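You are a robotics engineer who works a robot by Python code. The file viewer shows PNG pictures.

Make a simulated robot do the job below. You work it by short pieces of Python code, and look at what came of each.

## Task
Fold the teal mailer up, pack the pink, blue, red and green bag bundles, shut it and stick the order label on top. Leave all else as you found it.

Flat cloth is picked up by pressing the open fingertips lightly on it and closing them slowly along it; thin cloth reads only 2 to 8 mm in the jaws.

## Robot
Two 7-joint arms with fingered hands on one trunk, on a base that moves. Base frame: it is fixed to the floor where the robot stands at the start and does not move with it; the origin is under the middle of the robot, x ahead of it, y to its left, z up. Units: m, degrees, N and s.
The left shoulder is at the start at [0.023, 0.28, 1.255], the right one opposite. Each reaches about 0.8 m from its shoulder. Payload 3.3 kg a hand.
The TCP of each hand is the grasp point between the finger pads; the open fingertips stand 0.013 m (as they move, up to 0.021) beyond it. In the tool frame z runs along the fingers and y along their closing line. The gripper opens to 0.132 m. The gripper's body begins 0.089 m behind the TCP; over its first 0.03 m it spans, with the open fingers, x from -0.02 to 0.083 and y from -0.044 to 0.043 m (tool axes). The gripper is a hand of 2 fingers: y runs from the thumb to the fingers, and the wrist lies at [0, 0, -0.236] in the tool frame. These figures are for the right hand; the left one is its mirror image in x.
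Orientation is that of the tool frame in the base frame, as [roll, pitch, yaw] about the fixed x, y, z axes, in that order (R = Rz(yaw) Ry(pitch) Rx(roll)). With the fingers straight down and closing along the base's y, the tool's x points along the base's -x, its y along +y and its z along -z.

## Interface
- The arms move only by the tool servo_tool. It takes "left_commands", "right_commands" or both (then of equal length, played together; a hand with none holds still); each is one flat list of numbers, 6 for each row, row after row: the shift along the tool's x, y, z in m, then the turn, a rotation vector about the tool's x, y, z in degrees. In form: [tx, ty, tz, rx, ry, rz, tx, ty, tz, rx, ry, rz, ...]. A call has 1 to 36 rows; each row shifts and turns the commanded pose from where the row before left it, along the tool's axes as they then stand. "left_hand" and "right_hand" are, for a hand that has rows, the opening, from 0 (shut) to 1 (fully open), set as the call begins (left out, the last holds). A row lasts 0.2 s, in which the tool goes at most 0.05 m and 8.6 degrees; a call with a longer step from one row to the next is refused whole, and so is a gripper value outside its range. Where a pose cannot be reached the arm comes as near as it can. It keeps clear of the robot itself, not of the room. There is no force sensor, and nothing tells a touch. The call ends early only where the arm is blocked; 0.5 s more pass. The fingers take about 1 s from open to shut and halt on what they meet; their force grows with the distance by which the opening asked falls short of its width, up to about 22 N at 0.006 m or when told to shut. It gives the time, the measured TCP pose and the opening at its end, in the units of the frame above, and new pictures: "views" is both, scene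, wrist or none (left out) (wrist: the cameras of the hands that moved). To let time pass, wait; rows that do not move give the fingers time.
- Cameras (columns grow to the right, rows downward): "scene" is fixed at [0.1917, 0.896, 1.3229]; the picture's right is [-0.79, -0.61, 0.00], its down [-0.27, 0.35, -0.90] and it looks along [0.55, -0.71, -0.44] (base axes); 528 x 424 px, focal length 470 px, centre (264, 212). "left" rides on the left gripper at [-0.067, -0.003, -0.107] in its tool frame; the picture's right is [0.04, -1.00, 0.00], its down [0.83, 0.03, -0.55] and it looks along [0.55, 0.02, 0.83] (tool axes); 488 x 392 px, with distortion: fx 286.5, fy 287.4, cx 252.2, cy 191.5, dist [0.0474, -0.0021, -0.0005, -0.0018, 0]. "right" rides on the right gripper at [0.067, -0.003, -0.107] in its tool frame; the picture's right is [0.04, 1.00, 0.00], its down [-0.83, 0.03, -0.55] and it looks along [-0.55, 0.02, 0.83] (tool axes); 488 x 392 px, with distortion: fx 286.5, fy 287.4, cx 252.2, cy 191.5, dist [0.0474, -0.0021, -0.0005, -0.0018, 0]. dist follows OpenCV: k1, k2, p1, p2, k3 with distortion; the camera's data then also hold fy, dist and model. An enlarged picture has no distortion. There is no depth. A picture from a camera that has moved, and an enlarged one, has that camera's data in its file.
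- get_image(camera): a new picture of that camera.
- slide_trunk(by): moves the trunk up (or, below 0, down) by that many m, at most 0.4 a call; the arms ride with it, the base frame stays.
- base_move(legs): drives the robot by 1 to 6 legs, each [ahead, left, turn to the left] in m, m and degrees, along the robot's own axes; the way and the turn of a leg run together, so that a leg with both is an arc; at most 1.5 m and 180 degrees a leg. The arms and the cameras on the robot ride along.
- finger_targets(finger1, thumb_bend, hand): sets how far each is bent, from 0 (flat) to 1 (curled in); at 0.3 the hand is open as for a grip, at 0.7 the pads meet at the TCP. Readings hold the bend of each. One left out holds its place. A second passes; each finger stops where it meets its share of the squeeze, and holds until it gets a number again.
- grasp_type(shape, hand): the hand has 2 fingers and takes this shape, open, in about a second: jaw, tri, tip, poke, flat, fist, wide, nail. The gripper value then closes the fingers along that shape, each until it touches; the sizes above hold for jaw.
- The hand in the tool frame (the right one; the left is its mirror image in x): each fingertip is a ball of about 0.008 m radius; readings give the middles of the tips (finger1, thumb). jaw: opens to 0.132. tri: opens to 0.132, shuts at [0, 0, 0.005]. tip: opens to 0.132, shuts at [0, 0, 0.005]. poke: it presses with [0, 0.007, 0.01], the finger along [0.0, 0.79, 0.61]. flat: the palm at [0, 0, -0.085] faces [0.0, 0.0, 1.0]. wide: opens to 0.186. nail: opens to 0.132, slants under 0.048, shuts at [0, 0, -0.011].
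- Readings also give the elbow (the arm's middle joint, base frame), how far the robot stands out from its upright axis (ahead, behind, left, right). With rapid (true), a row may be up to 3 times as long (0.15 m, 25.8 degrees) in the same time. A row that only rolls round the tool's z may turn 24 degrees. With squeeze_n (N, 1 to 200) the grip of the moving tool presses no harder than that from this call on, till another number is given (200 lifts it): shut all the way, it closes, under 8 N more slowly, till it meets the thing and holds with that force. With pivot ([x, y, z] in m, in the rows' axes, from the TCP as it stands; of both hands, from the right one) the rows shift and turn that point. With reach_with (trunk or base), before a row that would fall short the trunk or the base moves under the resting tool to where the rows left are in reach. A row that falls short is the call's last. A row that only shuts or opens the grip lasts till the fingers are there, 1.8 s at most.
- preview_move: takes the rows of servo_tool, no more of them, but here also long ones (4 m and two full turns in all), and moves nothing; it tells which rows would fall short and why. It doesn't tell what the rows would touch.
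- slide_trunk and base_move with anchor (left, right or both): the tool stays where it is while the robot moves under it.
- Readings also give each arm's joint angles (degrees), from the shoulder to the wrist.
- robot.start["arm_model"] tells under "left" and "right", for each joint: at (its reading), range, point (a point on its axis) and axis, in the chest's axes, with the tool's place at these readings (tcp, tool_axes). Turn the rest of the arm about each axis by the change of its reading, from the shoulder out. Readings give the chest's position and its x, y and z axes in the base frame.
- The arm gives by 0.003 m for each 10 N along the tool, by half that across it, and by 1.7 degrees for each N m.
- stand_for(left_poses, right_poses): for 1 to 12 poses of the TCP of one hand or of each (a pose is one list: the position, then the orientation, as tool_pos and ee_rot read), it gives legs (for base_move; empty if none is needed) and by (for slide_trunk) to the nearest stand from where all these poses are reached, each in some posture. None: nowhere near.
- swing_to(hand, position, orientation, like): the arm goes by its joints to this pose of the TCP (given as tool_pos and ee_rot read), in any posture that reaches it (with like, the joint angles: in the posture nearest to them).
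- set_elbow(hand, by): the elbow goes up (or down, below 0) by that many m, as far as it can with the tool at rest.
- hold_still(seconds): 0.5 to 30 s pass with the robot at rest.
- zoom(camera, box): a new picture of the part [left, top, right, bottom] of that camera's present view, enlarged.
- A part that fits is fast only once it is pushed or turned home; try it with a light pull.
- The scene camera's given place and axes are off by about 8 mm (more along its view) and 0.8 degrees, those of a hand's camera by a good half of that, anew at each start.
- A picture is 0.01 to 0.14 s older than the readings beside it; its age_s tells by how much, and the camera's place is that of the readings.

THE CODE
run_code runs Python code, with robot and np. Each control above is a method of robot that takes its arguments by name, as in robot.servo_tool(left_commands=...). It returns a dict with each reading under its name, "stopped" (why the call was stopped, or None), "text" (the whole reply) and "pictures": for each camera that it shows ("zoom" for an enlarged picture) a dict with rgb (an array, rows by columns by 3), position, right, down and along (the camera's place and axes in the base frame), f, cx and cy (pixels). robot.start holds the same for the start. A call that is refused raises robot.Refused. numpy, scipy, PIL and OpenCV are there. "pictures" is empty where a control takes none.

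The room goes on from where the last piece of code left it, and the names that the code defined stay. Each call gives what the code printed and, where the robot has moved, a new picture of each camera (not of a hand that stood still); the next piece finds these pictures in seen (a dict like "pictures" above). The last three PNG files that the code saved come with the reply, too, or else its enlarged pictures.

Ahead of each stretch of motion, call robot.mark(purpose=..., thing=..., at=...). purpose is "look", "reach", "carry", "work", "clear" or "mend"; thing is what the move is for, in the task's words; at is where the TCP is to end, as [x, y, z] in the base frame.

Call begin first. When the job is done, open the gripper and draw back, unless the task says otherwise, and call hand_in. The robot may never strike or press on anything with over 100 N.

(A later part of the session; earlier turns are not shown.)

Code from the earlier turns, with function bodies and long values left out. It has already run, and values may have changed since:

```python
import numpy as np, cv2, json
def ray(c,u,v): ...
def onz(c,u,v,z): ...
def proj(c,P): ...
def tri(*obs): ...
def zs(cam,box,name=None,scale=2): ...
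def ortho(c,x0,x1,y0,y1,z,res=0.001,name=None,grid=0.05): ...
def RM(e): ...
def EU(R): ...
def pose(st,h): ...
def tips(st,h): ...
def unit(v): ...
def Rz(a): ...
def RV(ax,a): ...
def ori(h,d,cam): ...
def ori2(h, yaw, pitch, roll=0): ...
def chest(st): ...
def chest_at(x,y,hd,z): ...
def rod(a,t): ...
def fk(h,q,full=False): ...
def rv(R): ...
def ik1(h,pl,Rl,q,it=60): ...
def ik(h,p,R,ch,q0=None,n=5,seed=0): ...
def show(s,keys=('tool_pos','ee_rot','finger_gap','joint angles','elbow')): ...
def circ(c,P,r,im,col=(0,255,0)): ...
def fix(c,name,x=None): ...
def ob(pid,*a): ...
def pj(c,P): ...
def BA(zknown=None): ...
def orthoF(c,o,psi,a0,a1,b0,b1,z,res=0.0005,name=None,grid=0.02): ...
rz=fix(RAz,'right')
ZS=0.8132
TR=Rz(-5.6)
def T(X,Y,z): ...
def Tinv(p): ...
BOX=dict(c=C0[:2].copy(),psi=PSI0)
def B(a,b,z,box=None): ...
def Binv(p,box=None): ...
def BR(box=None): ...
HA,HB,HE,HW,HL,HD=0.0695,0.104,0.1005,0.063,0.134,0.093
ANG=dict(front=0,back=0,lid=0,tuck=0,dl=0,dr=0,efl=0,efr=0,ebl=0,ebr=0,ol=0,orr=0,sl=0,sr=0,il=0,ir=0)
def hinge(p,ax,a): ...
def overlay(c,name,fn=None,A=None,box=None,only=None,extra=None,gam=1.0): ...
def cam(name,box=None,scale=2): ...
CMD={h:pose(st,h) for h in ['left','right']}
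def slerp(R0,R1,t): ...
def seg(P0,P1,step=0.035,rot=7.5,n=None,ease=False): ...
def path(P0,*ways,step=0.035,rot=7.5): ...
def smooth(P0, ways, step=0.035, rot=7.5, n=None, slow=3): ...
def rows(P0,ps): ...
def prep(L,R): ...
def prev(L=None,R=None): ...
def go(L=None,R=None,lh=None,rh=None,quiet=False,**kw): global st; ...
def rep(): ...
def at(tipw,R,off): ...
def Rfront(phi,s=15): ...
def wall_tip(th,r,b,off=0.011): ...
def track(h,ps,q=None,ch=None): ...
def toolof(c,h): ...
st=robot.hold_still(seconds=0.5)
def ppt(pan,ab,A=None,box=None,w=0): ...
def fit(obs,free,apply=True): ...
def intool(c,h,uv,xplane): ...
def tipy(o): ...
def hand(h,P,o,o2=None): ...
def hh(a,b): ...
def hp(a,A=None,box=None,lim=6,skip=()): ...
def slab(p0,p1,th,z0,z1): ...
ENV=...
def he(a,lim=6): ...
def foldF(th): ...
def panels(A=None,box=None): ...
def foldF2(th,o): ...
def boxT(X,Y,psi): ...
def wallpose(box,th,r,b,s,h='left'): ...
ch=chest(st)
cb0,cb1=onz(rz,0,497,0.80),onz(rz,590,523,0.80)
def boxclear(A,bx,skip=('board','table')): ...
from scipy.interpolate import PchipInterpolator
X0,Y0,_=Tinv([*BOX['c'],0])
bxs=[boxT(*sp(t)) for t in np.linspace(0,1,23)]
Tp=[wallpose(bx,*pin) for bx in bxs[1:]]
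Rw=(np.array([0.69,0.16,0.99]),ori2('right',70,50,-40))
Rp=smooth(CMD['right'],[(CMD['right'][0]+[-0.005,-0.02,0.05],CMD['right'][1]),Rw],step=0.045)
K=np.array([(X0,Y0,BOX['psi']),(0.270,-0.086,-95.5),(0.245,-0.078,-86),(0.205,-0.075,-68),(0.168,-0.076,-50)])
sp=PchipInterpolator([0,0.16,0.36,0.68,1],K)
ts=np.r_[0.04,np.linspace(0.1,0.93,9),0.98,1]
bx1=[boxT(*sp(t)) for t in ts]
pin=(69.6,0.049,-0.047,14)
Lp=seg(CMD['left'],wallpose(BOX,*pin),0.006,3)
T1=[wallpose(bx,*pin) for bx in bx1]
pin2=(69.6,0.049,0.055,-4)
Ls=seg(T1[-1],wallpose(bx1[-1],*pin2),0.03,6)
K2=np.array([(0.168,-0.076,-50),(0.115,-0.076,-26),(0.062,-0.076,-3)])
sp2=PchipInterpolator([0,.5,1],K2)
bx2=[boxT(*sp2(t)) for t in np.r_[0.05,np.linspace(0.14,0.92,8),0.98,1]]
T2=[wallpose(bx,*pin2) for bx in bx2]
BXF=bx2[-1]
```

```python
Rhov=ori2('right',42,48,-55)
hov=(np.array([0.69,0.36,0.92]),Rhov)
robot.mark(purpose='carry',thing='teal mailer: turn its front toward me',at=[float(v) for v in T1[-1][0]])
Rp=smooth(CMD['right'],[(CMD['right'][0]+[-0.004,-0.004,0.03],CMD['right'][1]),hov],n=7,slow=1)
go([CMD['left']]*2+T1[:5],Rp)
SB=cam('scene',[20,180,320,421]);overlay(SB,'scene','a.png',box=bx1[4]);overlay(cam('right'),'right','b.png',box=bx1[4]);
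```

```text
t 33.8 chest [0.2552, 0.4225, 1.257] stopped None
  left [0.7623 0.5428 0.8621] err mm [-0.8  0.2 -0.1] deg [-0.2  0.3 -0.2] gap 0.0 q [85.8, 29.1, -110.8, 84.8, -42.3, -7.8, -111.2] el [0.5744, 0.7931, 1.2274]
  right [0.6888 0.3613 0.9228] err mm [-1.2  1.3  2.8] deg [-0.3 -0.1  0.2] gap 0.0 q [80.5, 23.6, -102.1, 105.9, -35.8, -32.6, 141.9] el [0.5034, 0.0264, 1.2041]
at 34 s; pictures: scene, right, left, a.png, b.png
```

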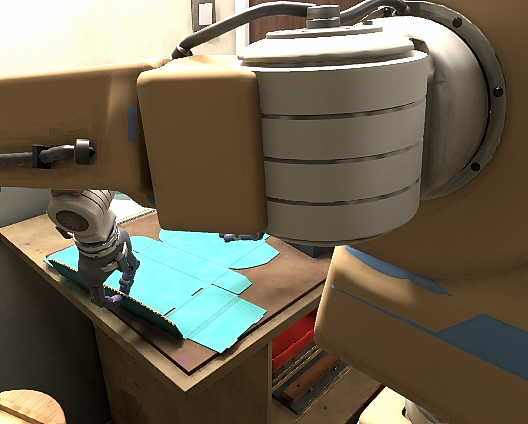

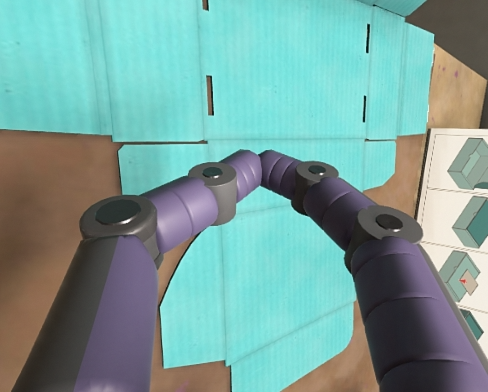

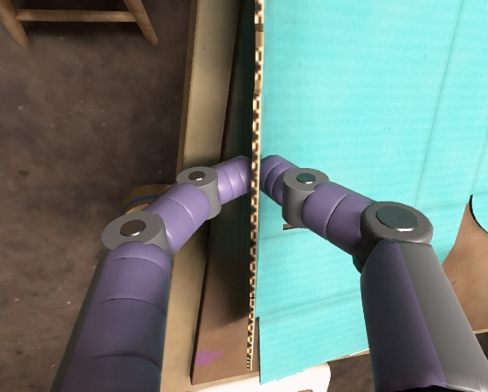

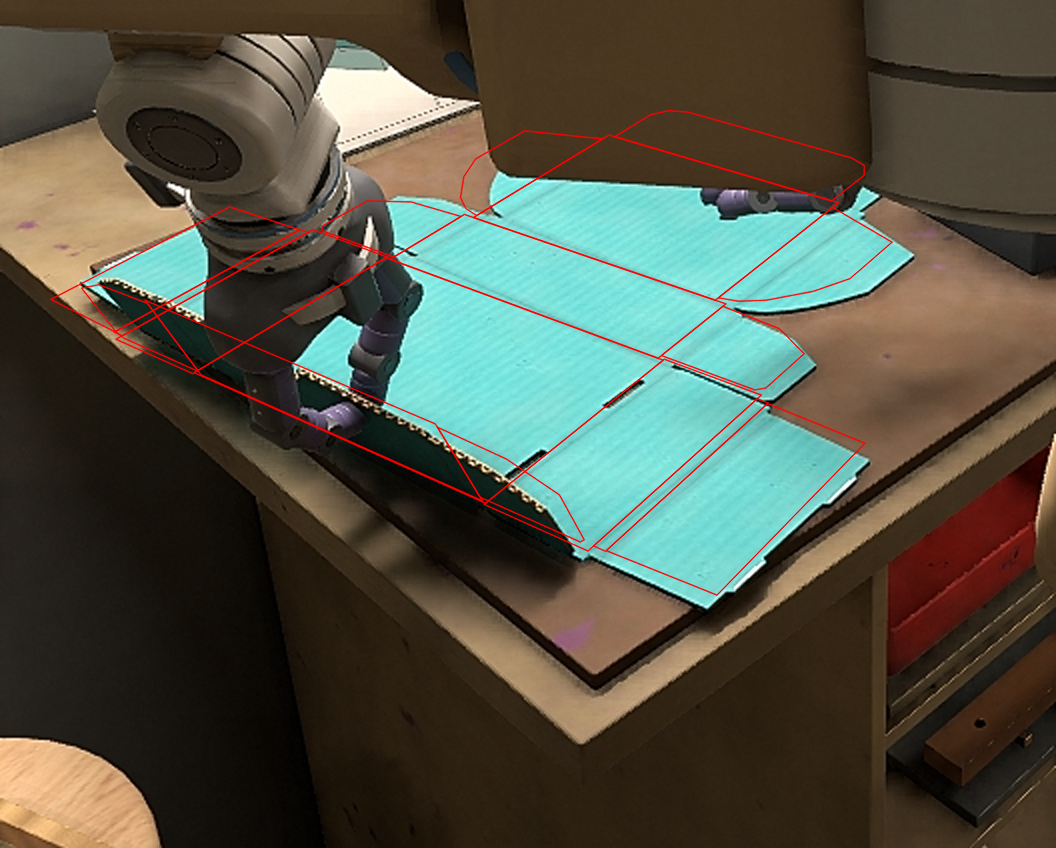

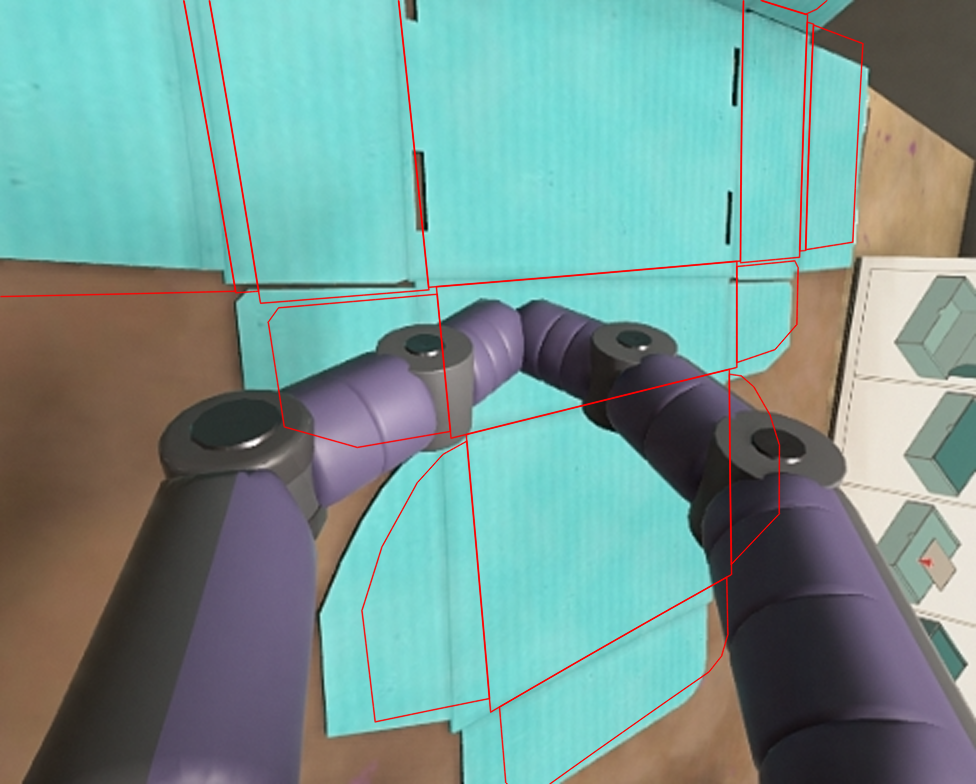

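```python
fit([('scene',SB,(709,607),'ir',(-.063,-.2355)),('scene',SB,(868,460),'ir',(.063,-.2355)),('scene',SB,(673,365),'base',(.071,-.1024)),('scene',SB,(913,256),'dr',(.242,-.147)),('scene',SB,(416,254),'base',(.071,.1024)),('scene',SB,(81,284),'il',(-.063,.2355))],['x','y','psi'])
print(bx1[4],boxclear(ANG,BOX))
def lead(bx,d,pb):
    p=B(-0.087,pb,0,bx);b2=dict(c=bx['c'].copy(),psi=bx['psi']+d);b2['c']=b2['c']+(p-B(-0.087,pb,0,b2))[:2];return b2
print([boxclear(ANG,lead(bx,-2,-0.047)) for bx in bx1[5:]])
T1b=[wallpose(lead(bx,d,-0.047),*pin) for bx,d in zip(bx1[5:],[2,3,3.5,3.5,3.5,3.5,3.5])]
go(T1b)
SB=cam('scene',[20,180,320,421]);overlay(SB,'scene','a.png',box=bx1[-1]);LB=cam('left');overlay(LB,'left','b.png',box=bx1[-1]);
```

```text
delta {'x': np.float64(-49.0), 'y': np.float64(20.8), 'psi': np.float64(13.1)} res mm [-1.1  0.6  0.5 -0.1  0.3 -0.4  1.4 -1.3 -1.6 -0.2  0.1  0.3]
{'c': array([0.8172, 0.4556]), 'psi': np.float64(-86.7556351634617)} [ 0.235  -0.0826  0.    ] {'front': 69.6}
{'c': array([0.8213, 0.4606]), 'psi': np.float64(-83.3006763319943)} {'printer': 27, 'blue': 16, 'card': 39}
[{'printer': 30, 'blue': 36}, {'printer': 27}, {'printer': 29}, {}, {}, {}, {}]
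t 35.7 chest [0.2552, 0.4222, 1.2529] stopped None
  left [0.6572 0.504  0.8629] err mm [-0.3 -1.2  0.7] deg [ 0.1  0.1 -0.2] gap 0.0 q [84.8, 13.3, -108.7, 107.9, -71.7, -36.3, -35.2] el [0.5858, 0.7101, 1.2149]
  right [0.689  0.3613 0.9228] err mm [-1.   1.3  2.8] deg [-0.1 -0.   0.2] gap 0.0 q [81.2, 23.5, -101.7, 106.3, -36.7, -32.4, 142.8] el [0.5052, 0.0224, 1.2015]
at 36 s; pictures: scene, left, a.png, b.png
```

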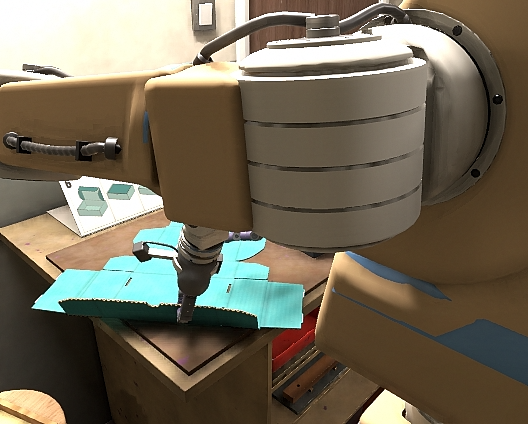

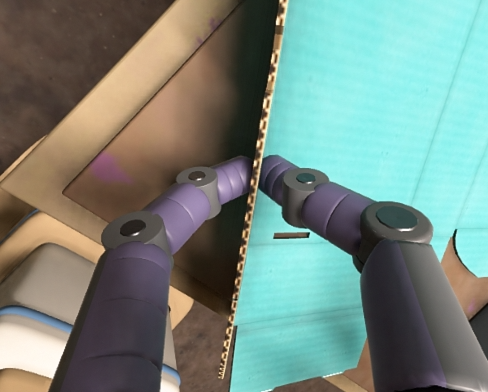

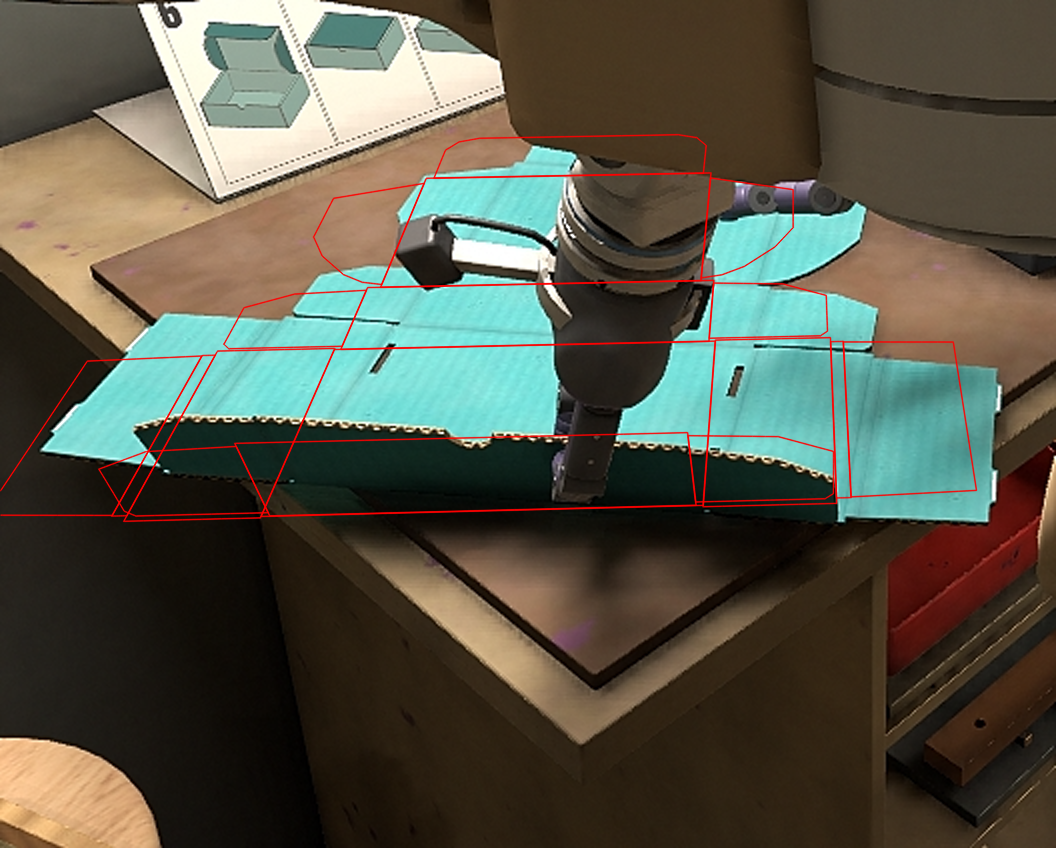

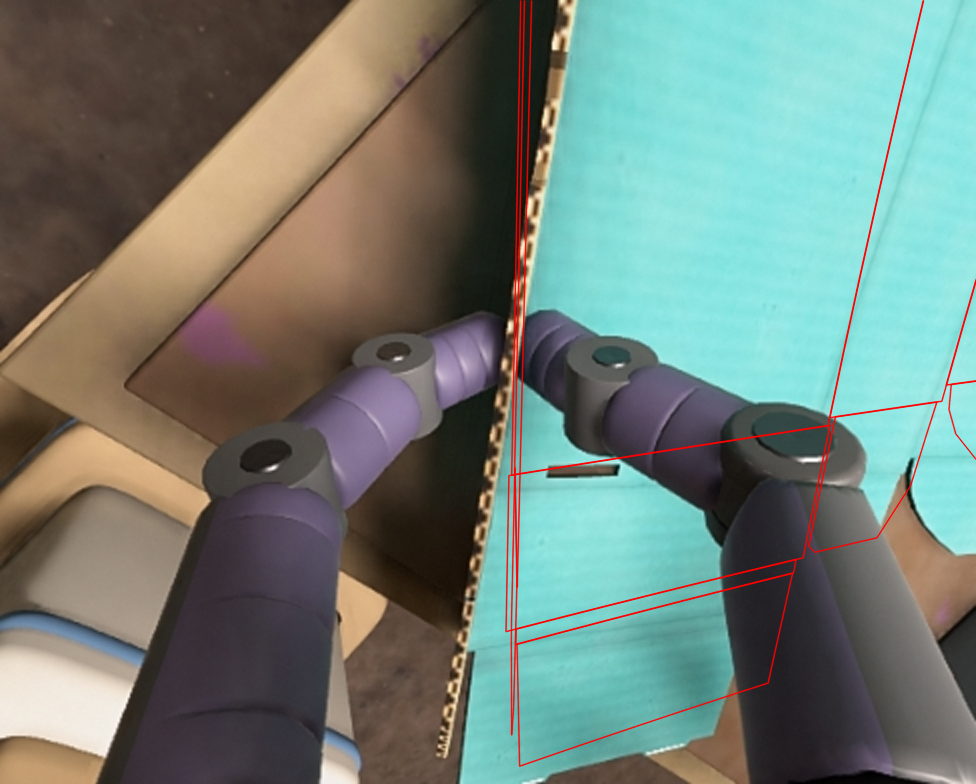

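```python
BOX.update(dict(c=bx1[-1]['c'].copy(),psi=-60))
fit([('scene',SB,(989,521),'ir',(-.063,-.2355)),('scene',SB,(997,369),'ir',(.063,-.2355)),('scene',SB,(755,347),'base',(.071,-.1024)),('scene',SB,(400,323),'base',(.071,.1024)),('scene',SB,(41,451),'il',(-.063,.2355)),('scene',SB,(160,314),'il',(.063,.2355)),('scene',SB,(866,205),'dr',(.242,-.147)),
('left',LB,(568,52),'front',(-.1325,.0115)),('left',LB,(547,181),'front',(-.1325,-.0115)),('left',LB,(619,465),'base',(-.022,-.0955)),('scene',SB,(491,435),'front',(-.1325,-.0115))],['x','y','psi','front','tilt'])
print('pinch in box',Binv(tips(st,'left').mean(0)))
pp=np.vstack([np.array([(a,b) for a in np.arange(-.14,.33,.01) for b in np.arange(-.24,.24,.01) if cv2.pointPolygonTest((Q*1000).astype(np.float32),(a*1000,b*1000),False)>0]).reshape(-1,2) for k,(M,P,Q) in panels().items()])
pp[:,0]=np.maximum(pp[:,0],-0.08);cm=pp.mean(0);rho=np.linalg.norm(pp-cm,axis=1).mean();print(cm,rho)
def simslide(poses,psi0,pb,k,hpsi):
    psi=np.radians(psi0);r0=np.array([-0.087,pb])-cm;out=[]
    for i in range(1,len(poses)):
        for t in np.arange(1,21)/20:
            v=(poses[i][0]-poses[i-1][0])[:2]/20;hp_=np.radians(hpsi[i-1]+(hpsi[i]-hpsi[i-1])*t)
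            r=(Rz(np.degrees(psi))[:2,:2]@r0);rp=np.array([-r[1],r[0]])
            ws=np.linspace(-.03,.03,1201);E=np.sqrt(((v[None]-ws[:,None]*rp)**2).sum(1)+(rho*ws)**2)+0.5*k*(hp_-psi-ws)**2
            psi+=ws[E.argmin()]
        out.append(np.degrees(psi))
    return np.array(out)
ps=[Lp[-1]]+T1[:5]+T1b;hps=[-99.86]+[b['psi'] for b in bx1[:5]]+[b['psi']+d for b,d in zip(bx1[5:],[2,3,3.5,3.5,3.5,3.5,3.5])]
for k in [0.1,0.2,0.3,0.5,1]: print(k,simslide(ps,-99.86,-0.047,k,hps)[[4,-1]])
```

```text
delta {'x': np.float64(-5.7), 'y': np.float64(-16.4), 'psi': np.float64(1.5), 'front': np.float64(-5.7), 'tilt': np.float64(0.9)} res mm [ 0.2 -0.2  1.   0.2  0.7 -0.6 -2.4  0.2 -1.3  0.6  2.   1.7  2.5 -1.  -0.1 -2.6 -0.5  0.1  1.8 -0.2 -0.1 -1.3]
{'c': array([0.7455, 0.4523]), 'psi': np.float64(-58.495682258484074)} [ 0.164  -0.0928  0.    ] {'front': 63.9, 'tilt': 0.9}
pinch in box [-0.0901 -0.0465  0.0462]
[0.0689 0.    ] 0.14833969119154597
0.1 [-86.8596 -63.8295]
0.2 [-86.7135 -62.1622]
0.3 [-86.5846 -60.6095]
0.5 [-86.3439 -57.9711]
1 [-85.8111 -53.6023]
at 36 s; pictures: none, as the robot has not moved
```

```python
ANG.update(front=68,tilt=0)
pin2=(68,0.049,0.055,-4)
P2=wallpose(BOX,*pin2)
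BXF=boxT(0.062,-0.076,-3)
def stage2(ld,bul):
    pa,pb_=P2[0],wallpose(BXF,*pin2)[0];ts=np.r_[0.04,np.linspace(0.12,0.93,9),0.98,1];out=[];hp_=[]
    for t in ts:
        psi=BOX['psi']+(BXF['psi']+ld-BOX['psi'])*t;R=wallpose(dict(c=BOX['c'],psi=psi),*pin2)[1]
        out.append((pa+(pb_-pa)*t+TR@np.array([0,bul*np.sin(np.pi*t),0]),R));hp_.append(psi)
    return out,hp_
for ld,bul in [(0,0),(5,0),(10,0),(5,0.02),(8,0.02)]:
    T2,hp2=stage2(ld,bul);print(ld,bul,simslide([P2]+T2,BOX['psi'],0.055,0.45,[BOX['psi']]+hp2)[[3,7,-1]])
robot.mark(purpose='reach',thing='teal mailer: left half of the front wall',at=[float(v) for v in P2[0]])
go([CMD['left']],lh=0.14,quiet=True)
go(smooth(CMD['left'],[wallpose(BOX,68,0.05,-0.03,11),P2],step=0.03,rot=6,slow=1),quiet=True)
go([CMD['left']],lh=0.0)
LB=cam('left');overlay(LB,'left','a.png');SB=cam('scene',[20,180,320,421]);overlay(SB,'scene','b.png');
```

```text
0 0 [-46.0453 -28.636  -16.2486]
5 0 [-45.7531 -27.2437 -13.6589]
10 0 [-45.4695 -25.754  -10.8113]
5 0.02 [-46.6555 -27.3125 -11.9686]
8 0.02 [-46.4779 -26.41   -10.3472]
t 40.5 chest [0.2558, 0.4222, 1.2519] stopped None
  left [0.7457 0.5569 0.8624] err mm [-0.1 -0.8  0.6] deg [-0.3  0.  -0.2] gap 0.0008 q [85.1, 31.9, -106.9, 81.2, -47.6, 3.7, -93.8] el [0.5661, 0.8049, 1.2183]
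  right [0.6889 0.3611 0.9224] err mm [-1.1  1.1  2.4] deg [-0.3 -0.1  0.2] gap 0.0 q [81.1, 23.5, -101.7, 106.3, -36.7, -32.5, 142.8] el [0.5052, 0.0224, 1.2015]
at 41 s; pictures: scene, left, a.png, b.png
```

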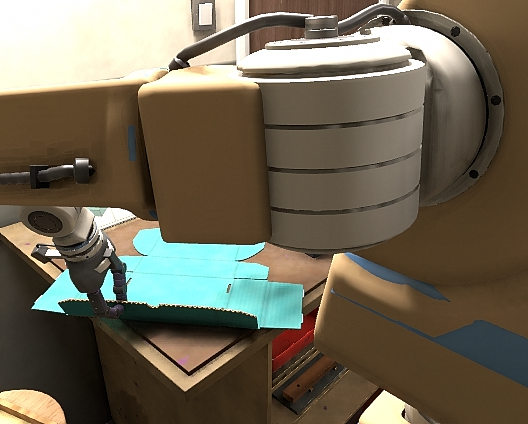

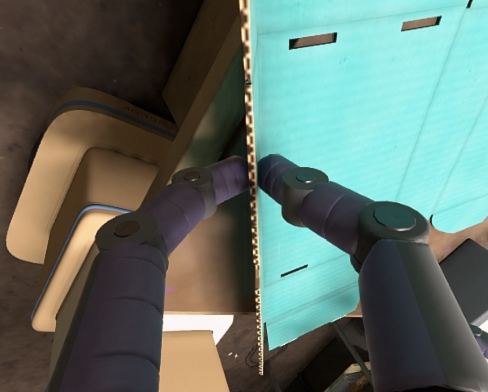

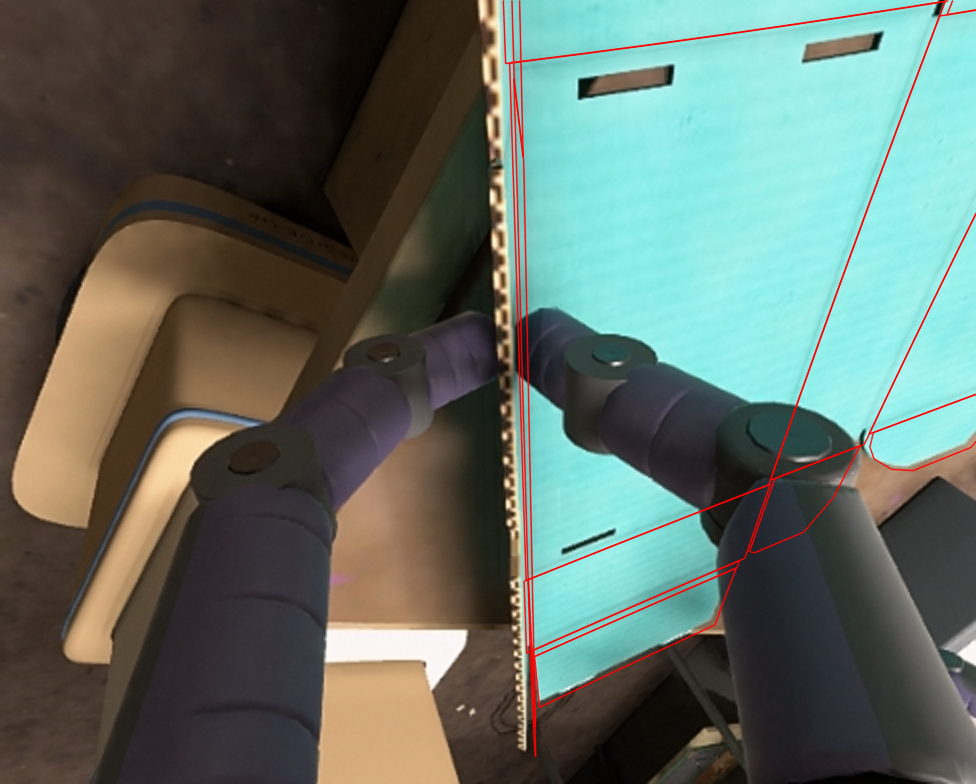

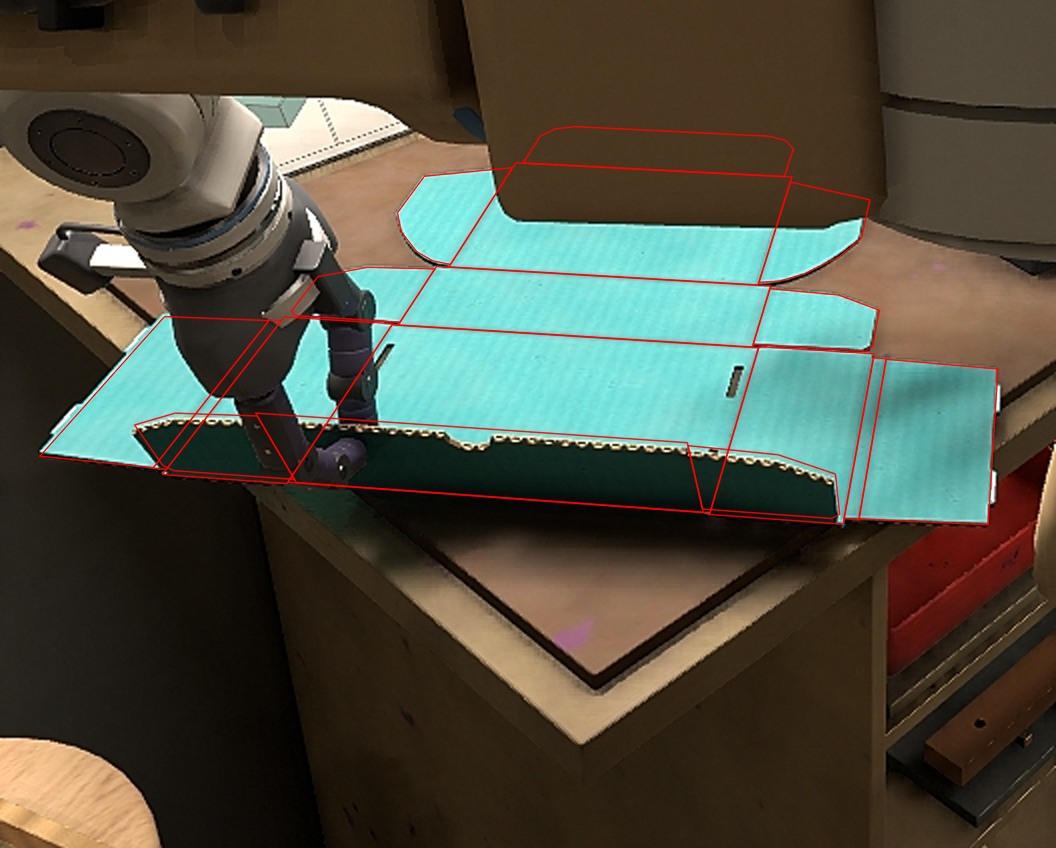

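```python
T2,hp2=stage2(15,0.025);sim=simslide([P2]+T2,BOX['psi'],0.055,0.45,[BOX['psi']]+hp2);print(sim)
def box_from_pinch(p,psi,pb): 
    b=dict(c=np.zeros(2),psi=psi);b['c']=(p-wallpose(b,*pin2)[0])[:2];return b
sb=[box_from_pinch(p[0],s,0.055) for p,s in zip(T2,sim)]
print([boxclear(ANG,b) for b in sb],[np.round(Tinv([*b['c'],0])[:2],3) for b in sb])
print([hh(hand('left',p,0),hand('right',CMD['right'],0))[0] for p in T2])
prev(T2)
```

```text
[-57.2094 -54.4363 -50.543  -46.2201 -41.4416 -36.1704 -30.3806 -24.0924 -17.4003 -10.4675  -7.0269  -5.6518]
[{'printer': 30}, {'printer': 37}, {}, {}, {}, {}, {}, {}, {}, {}, {}, {}] [array([ 0.159, -0.091]), array([ 0.149, -0.087]), array([ 0.138, -0.083]), array([ 0.127, -0.079]), array([ 0.116, -0.077]), array([ 0.106, -0.076]), array([ 0.097, -0.076]), array([ 0.088, -0.077]), array([ 0.078, -0.078]), array([ 0.067, -0.08 ]), array([ 0.062, -0.08 ]), array([ 0.06, -0.08])]
[171, 174, 178, 182, 182, 175, 168, 161, 155, 150, 148, 147]
12 rows | every row is in reach
left fingertips at the last pose, as now bent (base frame): [[0.552, 0.537, 0.855], [0.565, 0.54, 0.86]]
at 41 s; pictures: scene
```

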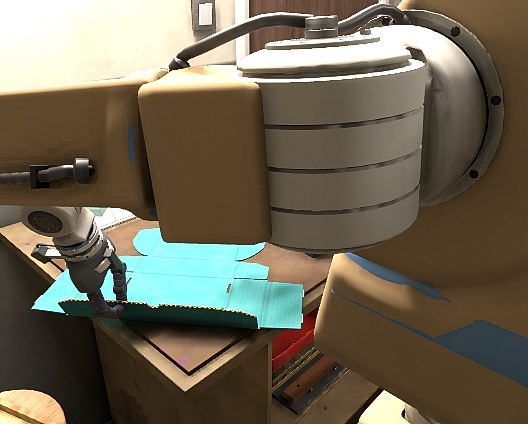

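```python
T2=[(p+TR@np.array([0.002,0.005,0])*(i+1)/len(T2),R) for i,(p,R) in enumerate(T2)]
robot.mark(purpose='carry',thing='teal mailer: turn its front toward me',at=[float(v) for v in T2[-1][0]])
go(T2)
BOX.update(box_from_pinch(T2[-1][0],-5.6,0.055))
LB=cam('left');overlay(LB,'left','a.png');SB=cam('scene',[20,180,320,421]);overlay(SB,'scene','b.png');RB=cam('right');overlay(RB,'right','c.png');
```

```text
t 43.4 chest [0.2546, 0.4216, 1.2567] stopped None
  left [0.5603 0.5444 0.8622] err mm [-1.2  0.6  0.4] deg [ 0.  -0.  -0.3] gap 0.0002 q [89.4, 0.8, -121.6, 127.9, -82.6, -36.3, 58.1] el [0.5861, 0.6502, 1.2321]
  right [0.6882 0.3591 0.9212] err mm [-1.8 -0.9  1.2] deg [-0.1  0.1  0.2] gap 0.0 q [80.7, 23.5, -101.9, 105.9, -36.1, -32.5, 142.2] el [0.5049, 0.025, 1.1994]
at 43 s; pictures: scene, left, a.png, b.png, c.png
```

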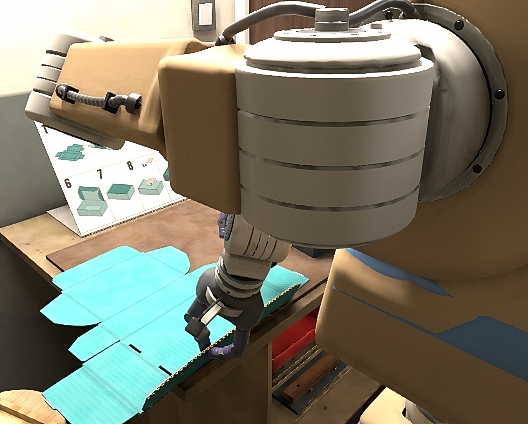

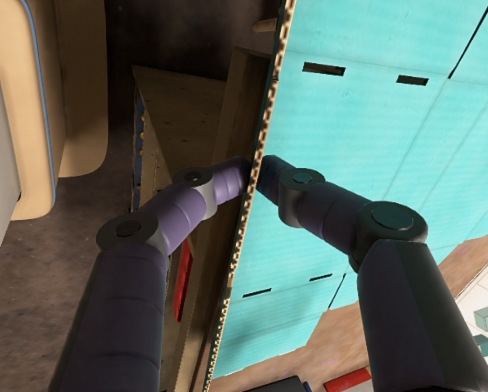

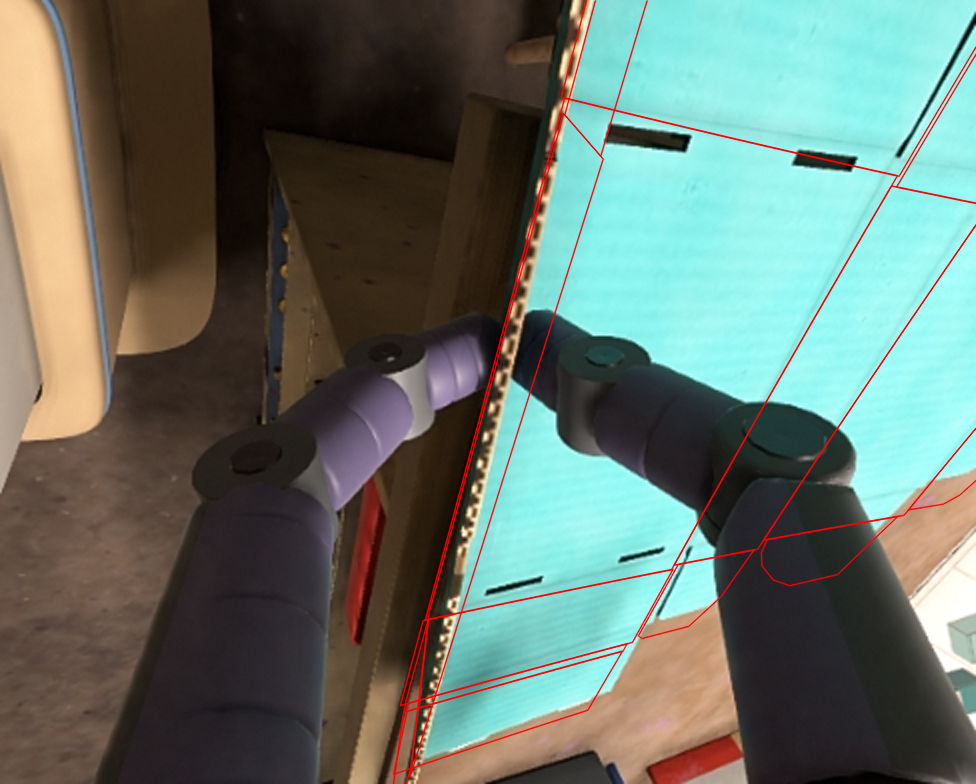

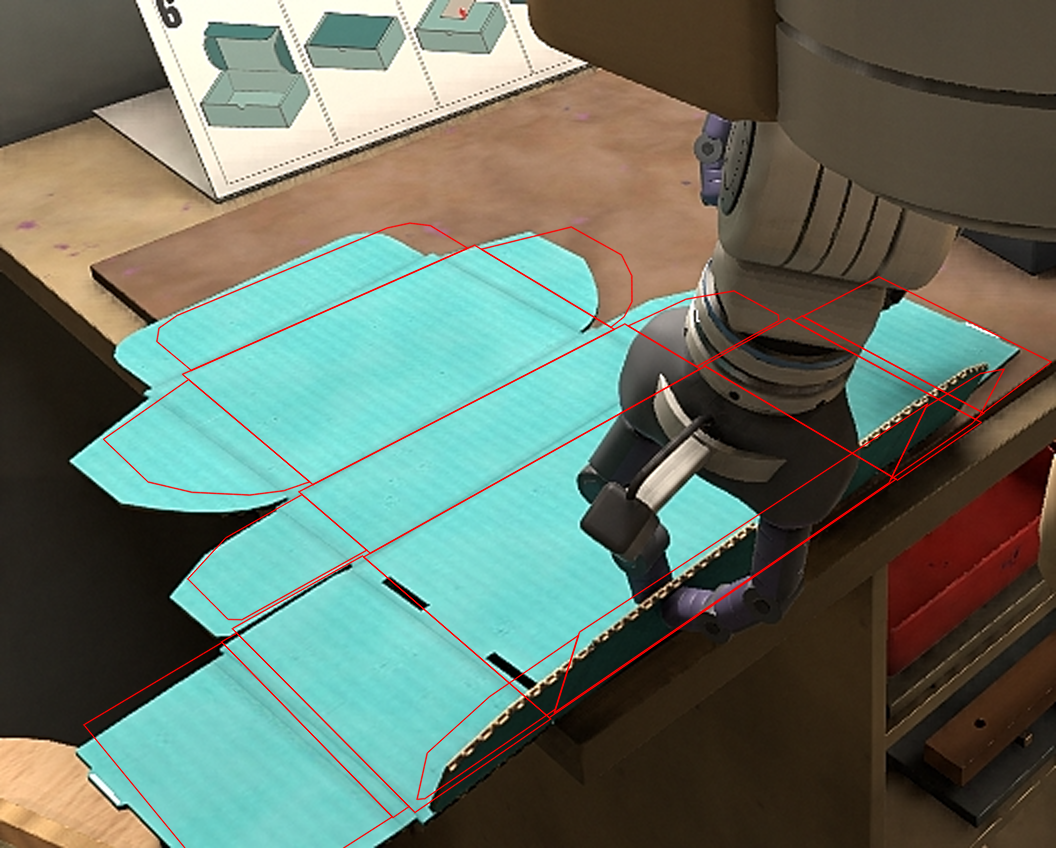

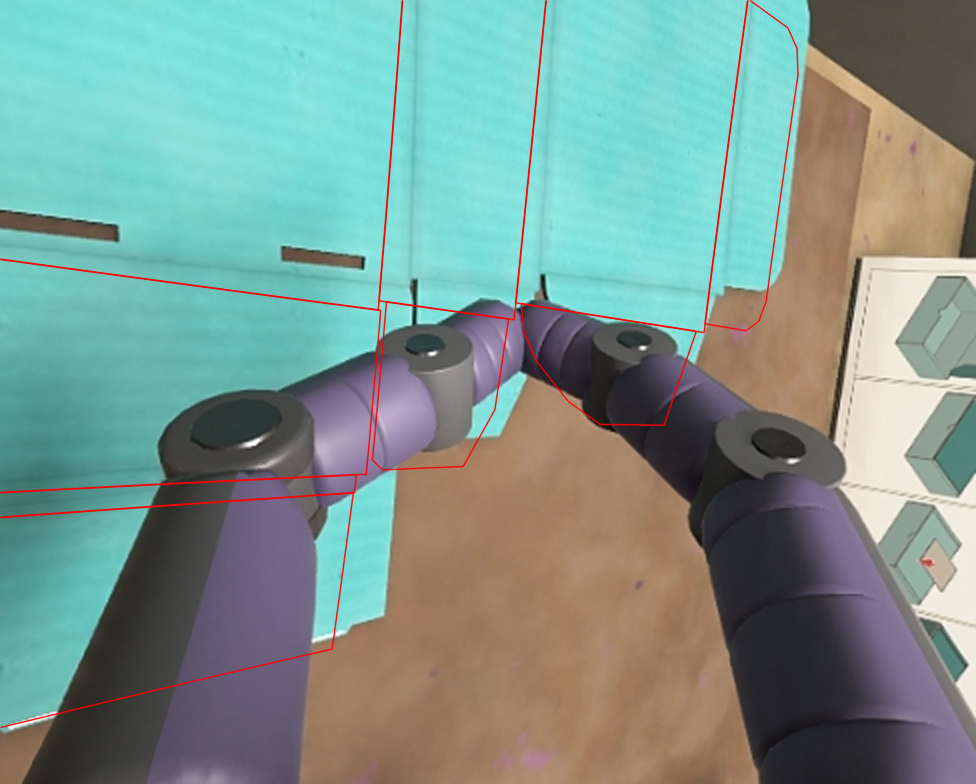

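```python
ANG['front']=60
fit([('scene',SB,(352,566),'base',(.071,.1024)),('scene',SB,(70,461),'dl',(.242,.147)),('scene',SB,(531,233),'dr',(.242,-.147)),('scene',SB,(1020,351),'ir',(-.063,-.2355)),('scene',SB,(76,750),'il',(.063,.2355)),('scene',SB,(170,596),'ebl',(.114,.166)),
('right',RB,(414,279),'base',(.071,-.1024)),('right',RB,(543,274),'back',(.1335,-.095)),('right',RB,(385,616),'ir',(.063,-.2355)),('left',LB,(899,156),'base',(.071,.1024)),('left',LB,(690,547),'base',(.071,-.1024)),
('left',LB,(556,160),'front',(-.1325,.1015)),('left',LB,(465,557),'front',(-.1325,.0115)),('scene',SB,(986,368),'efr',(-.114,-.166,-.0015))],['x','y','psi','front','dz'])
print([np.round(Tinv(B(a,b,0)),3) for a,b in [(-HA,HB),(-HA,-HB),(HA,HB),(0.125,0.1005)]])
ANG['dz']=0
res=[]
for a0,b0 in [(-0.005,-0.03),(-0.015,-0.03),(-0.005,-0.05),(0.005,-0.04)]:
  for yaw in [20,35,50]:
    for pit in [38,44,50]:
      for rl in [-90,-60,-30,30,60,90,120,150,180,-150,-120]:
        Rh=ori2('right',yaw,pit,rl);sg=-1 if Rh[2,1]>0 else 1
        hd=at(B(a0,b0,0.008),Rh,[0,sg*0.007,0.005]);a=hand('right',hd,0)
        c=hp(a,dict(ANG,back=130,front=66),lim=60,skip=('base','orr','ol','sr','sl','ir','il'));m=min([x[2] for x in c]+[60])
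        low=min((a[0][i,2]-a[0][i,3]-ZS) for i,l in enumerate(a[1]) if l[3:] in('l0','l1') or l in('cam','palm'))
        res.append((m,round(low*1000),a0,b0,yaw,pit,rl,min(c,key=lambda x:x[2])[:2] if c else None))
res=[r for r in res if r[1]>=3];res.sort(key=lambda r:-r[0])
for r in res[:25]: print(r)
```

```text
delta {'x': np.float64(7.1), 'y': np.float64(2.8), 'psi': np.float64(3.7), 'front': np.float64(1.3), 'dz': np.float64(-2.3)} res mm [-0.8  0.1  0.   0.9 -0.  -0.1 -0.5 -1.1 -0.   0.8  0.4  1.6 -0.4  4.4 -2.3  4.7 -0.5  0.2  2.8  0.2  3.9  1.7 -0.5 -0.5  2.1 -7.   1.2 -0.6]
{'c': array([0.6524, 0.4827]), 'psi': np.float64(-1.9344339357700946)} [ 0.0684 -0.0716  0.    ] {'front': 61.3, 'dz': -2.3}
[array([-0.008,  0.028,  0.813]), array([ 0.006, -0.18 ,  0.813]), array([0.131, 0.037, 0.813]), array([0.187, 0.037, 0.813])]
(12, 11, -0.015, -0.03, 20, 50, -150, ('front', 'palm'))
(9, 15, -0.015, -0.03, 20, 50, 180, ('front', 'f1 l0'))
(9, 8, 0.005, -0.04, 20, 44, -150, ('lid', 'cam'))
(8, 13, -0.005, -0.03, 20, 44, 180, ('front', 'palm'))
(8, 15, -0.005, -0.03, 20, 50, 180, ('lid', 'cam'))
(8, 8, -0.005, -0.03, 35, 44, -150, ('lid', 'cam'))
(8, 8, -0.015, -0.03, 35, 44, -150, ('front', 'palm'))
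(8, 6, -0.015, -0.03, 50, 38, -150, ('front', 'cam'))
(8, 13, -0.005, -0.05, 20, 44, 180, ('front', 'palm'))
(8, 15, -0.005, -0.05, 20, 50, 180, ('lid', 'cam'))
(8, 8, -0.005, -0.05, 35, 44, -150, ('dr', 'cam'))
(7, 13, -0.015, -0.03, 35, 44, 180, ('front', 'f1 l0'))
(7, 15, -0.015, -0.03, 35, 50, 180, ('front', 'f1 l0'))
(7, 5, -0.005, -0.05, 35, 44, -120, ('efr', 'palm'))
(7, 13, 0.005, -0.04, 20, 44, 180, ('front', 'cam'))
(6, 5, -0.005, -0.03, 35, 44, -120, ('front', 'palm'))
(5, 8, -0.005, -0.03, 20, 44, -150, ('front', 'palm'))
(5, 7, -0.015, -0.03, 20, 50, -120, ('front', 'th l0'))
(5, 8, -0.015, -0.03, 50, 44, -150, ('lid', 'cam'))
(5, 8, -0.005, -0.05, 20, 44, -150, ('front', 'palm'))
(5, 6, -0.005, -0.05, 35, 38, -150, ('efr', 'palm'))
(4, 11, -0.005, -0.03, 20, 50, -150, ('lid', 'cam'))
(4, 6, -0.005, -0.03, 35, 38, -150, ('front', 'palm'))
(4, 11, -0.015, -0.03, 35, 50, -150, ('lid', 'cam'))
(4, 11, -0.005, -0.05, 20, 50, -150, ('lid', 'cam'))
at 43 s; pictures: none, as the robot has not moved
```

```python
ANG['front']=64
oB=0.3
def backpose(th,r,b,al,p,off=0.010,o=oB):
    t=np.radians(th);er=np.array([np.cos(t),0,np.sin(t)]);n=np.array([-np.sin(t),0,np.cos(t)]);bb=np.array([0,1,0])
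    tip=np.array([HA,b,0])+r*er-off*n
    al,p=np.radians([al,p]);d=-bb*np.cos(al)*np.cos(p)-n*np.sin(al)*np.cos(p)-er*np.sin(p)
    R=ori('left',BR()@d,BR()@(-er*np.cos(p)+bb*np.sin(p)))
    sg=-1 if R[:,1]@(BR()@n)>0 else 1
    return at(B(*tip),R,[0,sg*tipy(o),0.005])
def bp(th): return backpose(th,np.interp(th,[0,60,115],[.049,.053,.050]),np.interp(th,[-5,2,12,60],[.098,.097,.088,.083]),np.interp(th,[0,90],[22,16]),np.interp(th,[0,20,70,115],[-12,-5,24,34]))
Rh1=ori2('right',42,50,-70)
hold1=at(B(0.003,0.008,0.008-0.004),Rh1,[0,-0.007,0.005])
HR=hand('right',hold1,0)
print('holder',ik('right',*hold1,ch,q0=st['right_joint angles'],n=1),hp(HR,lim=25,skip=('base',)))
for th in [-5,2,12,30,50,70,90,105,115]:
    P=bp(th);a=hand('left',P,oB);A=dict(ANG,back=max(th,0))
    print(th,[ik('left',*P,(ch[0]+[0,0,dz],ch[1]),q0=[60,30,-90,60,0,40,30],n=1)[0] for dz in (0,-0.05,-0.1)],hh(a,HR),hp(a,A),he(a),hp(HR,A,lim=15,skip=('base',)))
```

```text
holder (23, array([ 46,   0, -79,  79, -29, -48,  90]), array([0.45, 0.15, 1.05])) [('front', 'palm', 20)]
-5 [5, 38, 51] (115, 'f1 tip', 'f1 l2') [('back', 'th l2', 3), ('ebl', 'th l0', -10)] [('table', 'th tip', 4)] []
2 [24, 46, 55] (111, 'f1 tip', 'f1 l2') [('back', 'th l2', -1), ('ebl', 'th l0', -11)] [('table', 'th tip', 4)] []
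12 [29, 49, 59] (99, 'f1 tip', 'f1 l1') [('back', 'th l2', -2), ('ebl', 'th l0', -11)] [('table', 'th tip', 6)] []
30 [32, 51, 58] (83, 'f1 tip', 'f1 l1') [('back', 'th l2', -1), ('lid', 'th l2', 5), ('ebl', 'th l0', -9)] [] []
50 [43, 53, 52] (66, 'f1 tip', 'f1 l1') [('back', 'th l2', -1), ('lid', 'th l2', 3), ('dl', 'th l1', 5), ('ebl', 'th l1', -1)] [] []
70 [52, 50, 48] (55, 'f1 tip', 'f1 l1') [('back', 'th tip', 0), ('lid', 'th l2', 2), ('dl', 'th l1', 2), ('ebl', 'th l2', 1)] [] []
90 [63, 53, 46] (49, 'f1 tip', 'f1 l2') [('back', 'th tip', 0), ('lid', 'th l2', 2), ('dl', 'th l1', 3), ('ebl', 'th l2', 2)] [] []
105 [54, 44, 37] (46, 'f1 tip', 'f1 l2') [('back', 'th tip', 1), ('lid', 'th l2', 3), ('dl', 'th l0', 1), ('ebl', 'th l2', 3)] [] []
115 [51, 41, 33] (45, 'f1 tip', 'f1 tip') [('back', 'th tip', 1), ('lid', 'th l2', 3), ('dl', 'th l0', -1), ('ebl', 'th l2', 3)] [] [('lid', 'f1 l0', 6)]
at 43 s; pictures: none, as the robot has not moved
```

```python
def bp(th): return backpose(th,np.interp(th,[0,60,115],[.049,.053,.050]),np.interp(th,[-5,2,12,60],[.098,.097,.088,.083]),np.interp(th,[0,90],[22,16]),np.interp(th,[0,20,70,115],[-16,-7,24,32]))
u0=bp(-7);preB=(u0[0]+BR()@np.array([-0.004,0.092,-0.002]),u0[1])
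up=(CMD['left'][0]+np.array([-0.015,0.005,0.045]),CMD['left'][1])
mid=(B(0.03,0.17,0.085),slerp(up[1],preB[1],0.6))
Lp=smooth(CMD['left'],[up,mid,(preB[0]+[-0.005,0.008,0.035],preB[1]),preB],step=0.04)
Rp=smooth(CMD['right'],[(hold1[0]+[0.0,-0.02,0.06],Rh1),(hold1[0]+[0,0,0.014],Rh1),hold1],n=len(Lp)-2,slow=4)
Rp=[CMD['right']]*2+Rp
for i in range(len(Lp)):
    a=hand('left',Lp[i],oB);b=hand('right',Rp[i],0);print(i,hh(a,b)[0],hp(a),he(a),hp(b,skip=('base',)))
prev(Lp,Rp)
```

```text
0 153 [] [] []
1 157 [] [] []
2 153 [] [] []
3 154 [] [] []
4 160 [] [] []
5 152 [] [] []
6 148 [] [] []
7 148 [] [] []
8 151 [] [] []
9 157 [] [] []
10 155 [] [] []
11 151 [] [] []
12 150 [] [] []
13 153 [] [] []
14 159 [] [] []
15 167 [] [] []
16 177 [] [] []
17 183 [] [] []
18 180 [] [] []
19 178 [] [] []
20 rows | left hand would fall short: row 19, 20 (row 19: the arm is stretched; short by 0.009 m and 0.0 degrees; the last pose is in reach with the trunk moved by -0.1 m; with reach_with the robot looks for a place from which the rows are in reach)
left fingertips at the last pose, as now bent (base frame): [[0.779, 0.657, 0.83], [0.776, 0.661, 0.818]]
right fingertips at the last pose, as now bent (base frame): [[0.663, 0.494, 0.827], [0.654, 0.491, 0.822]]
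at 43 s; pictures: scene
```

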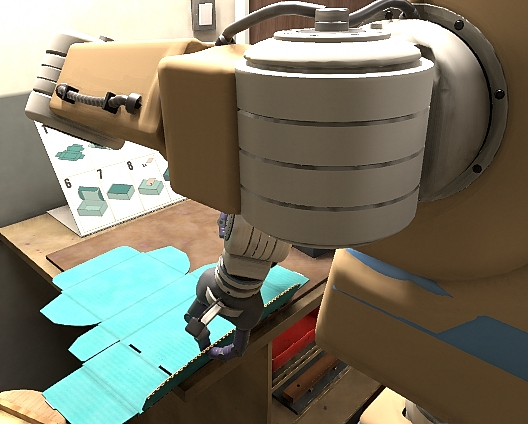

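```python
preB=backpose(-6,0.047,0.183,26,-23)
mid=(B(0.03,0.17,0.085),slerp(up[1],preB[1],0.6))
Lp=smooth(CMD['left'],[up,mid,(preB[0]+[-0.005,0.008,0.035],preB[1]),preB],step=0.04)
Rp=[CMD['right']]*2+smooth(CMD['right'],[(hold1[0]+[0.0,-0.02,0.06],Rh1),(hold1[0]+[0,0,0.014],Rh1),hold1],n=len(Lp)-2,slow=4)
Li=[backpose(-6,r,b,al,p) for r,b,al,p in [(.047,.165,25,-22),(.048,.143,24,-20),(.049,.121,23,-18),(.049,.105,22,-17),(.049,.099,22,-16)]]
print([(hp(hand('left',P,oB)),he(hand('left',P,oB))) for P in Lp[-5:]+Li])
r=robot.preview_move(left_commands=rows(CMD['left'],Lp+Li));print(r['text'])
if 'every row' in r['text']:
    robot.mark(purpose='reach',thing='teal mailer: pin the base, finger to the back wall',at=[float(v) for v in preB[0]])
    go([CMD['left']],lh=oB,quiet=True)
    go(Lp,Rp)
    print(st['left_fingertips'],st['right_fingertips'],[Binv(t) for t in tips(st,'left')],[Binv(t) for t in tips(st,'right')])
    LB=cam('left');overlay(LB,'left','a.png');RB=cam('right');overlay(RB,'right','c.png');
```

```text
[([], []), ([], []), ([], []), ([], []), ([], []), ([('ebl', 'th l2', 4)], []), ([('ebl', 'th l1', 1)], []), ([('ebl', 'th l1', 0)], []), ([('back', 'th tip', 5), ('ebl', 'th l0', -8)], []), ([('back', 'th tip', 4), ('ebl', 'th l0', -10)], [('table', 'th tip', 5)])]
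every row is in reach
left fingertips at the last pose, as now bent (base frame): [[0.779, 0.565, 0.833], [0.777, 0.57, 0.821]]
t 49.5 chest [0.2535, 0.4249, 1.2534] stopped None
  left [0.7784 0.6561 0.8272] err mm [-0.5  0.8  1.6] deg [-0.   0.2 -0.1] gap 0.0409 q [52.2, 42.7, -89.8, 45.4, -9.3, 50.7, 53.8] el [0.4953, 0.8551, 1.1088]
  right [0.6574 0.4906 0.8283] err mm [-1.3  0.5  3. ] deg [-0.1  0.  -0.1] gap 0.0 q [71.2, -4.3, -112.6, 81.5, -27.3, -37.0, 130.4] el [0.5132, 0.1631, 1.1455]
[[0.0, 0.0282, 0.0044], [0.0006, -0.028, 0.004]] [[-0.0003, 0.0046, 0.0047], [-0.0001, -0.0049, 0.0028]] [array([0.1287, 0.1634, 0.0372]), array([ 0.1148,  0.1849, -0.0128])] [array([0.0105, 0.011 , 0.0142]), array([0.0023, 0.0079, 0.01  ])]
at 50 s; pictures: scene, right, left, a.png, c.png
```

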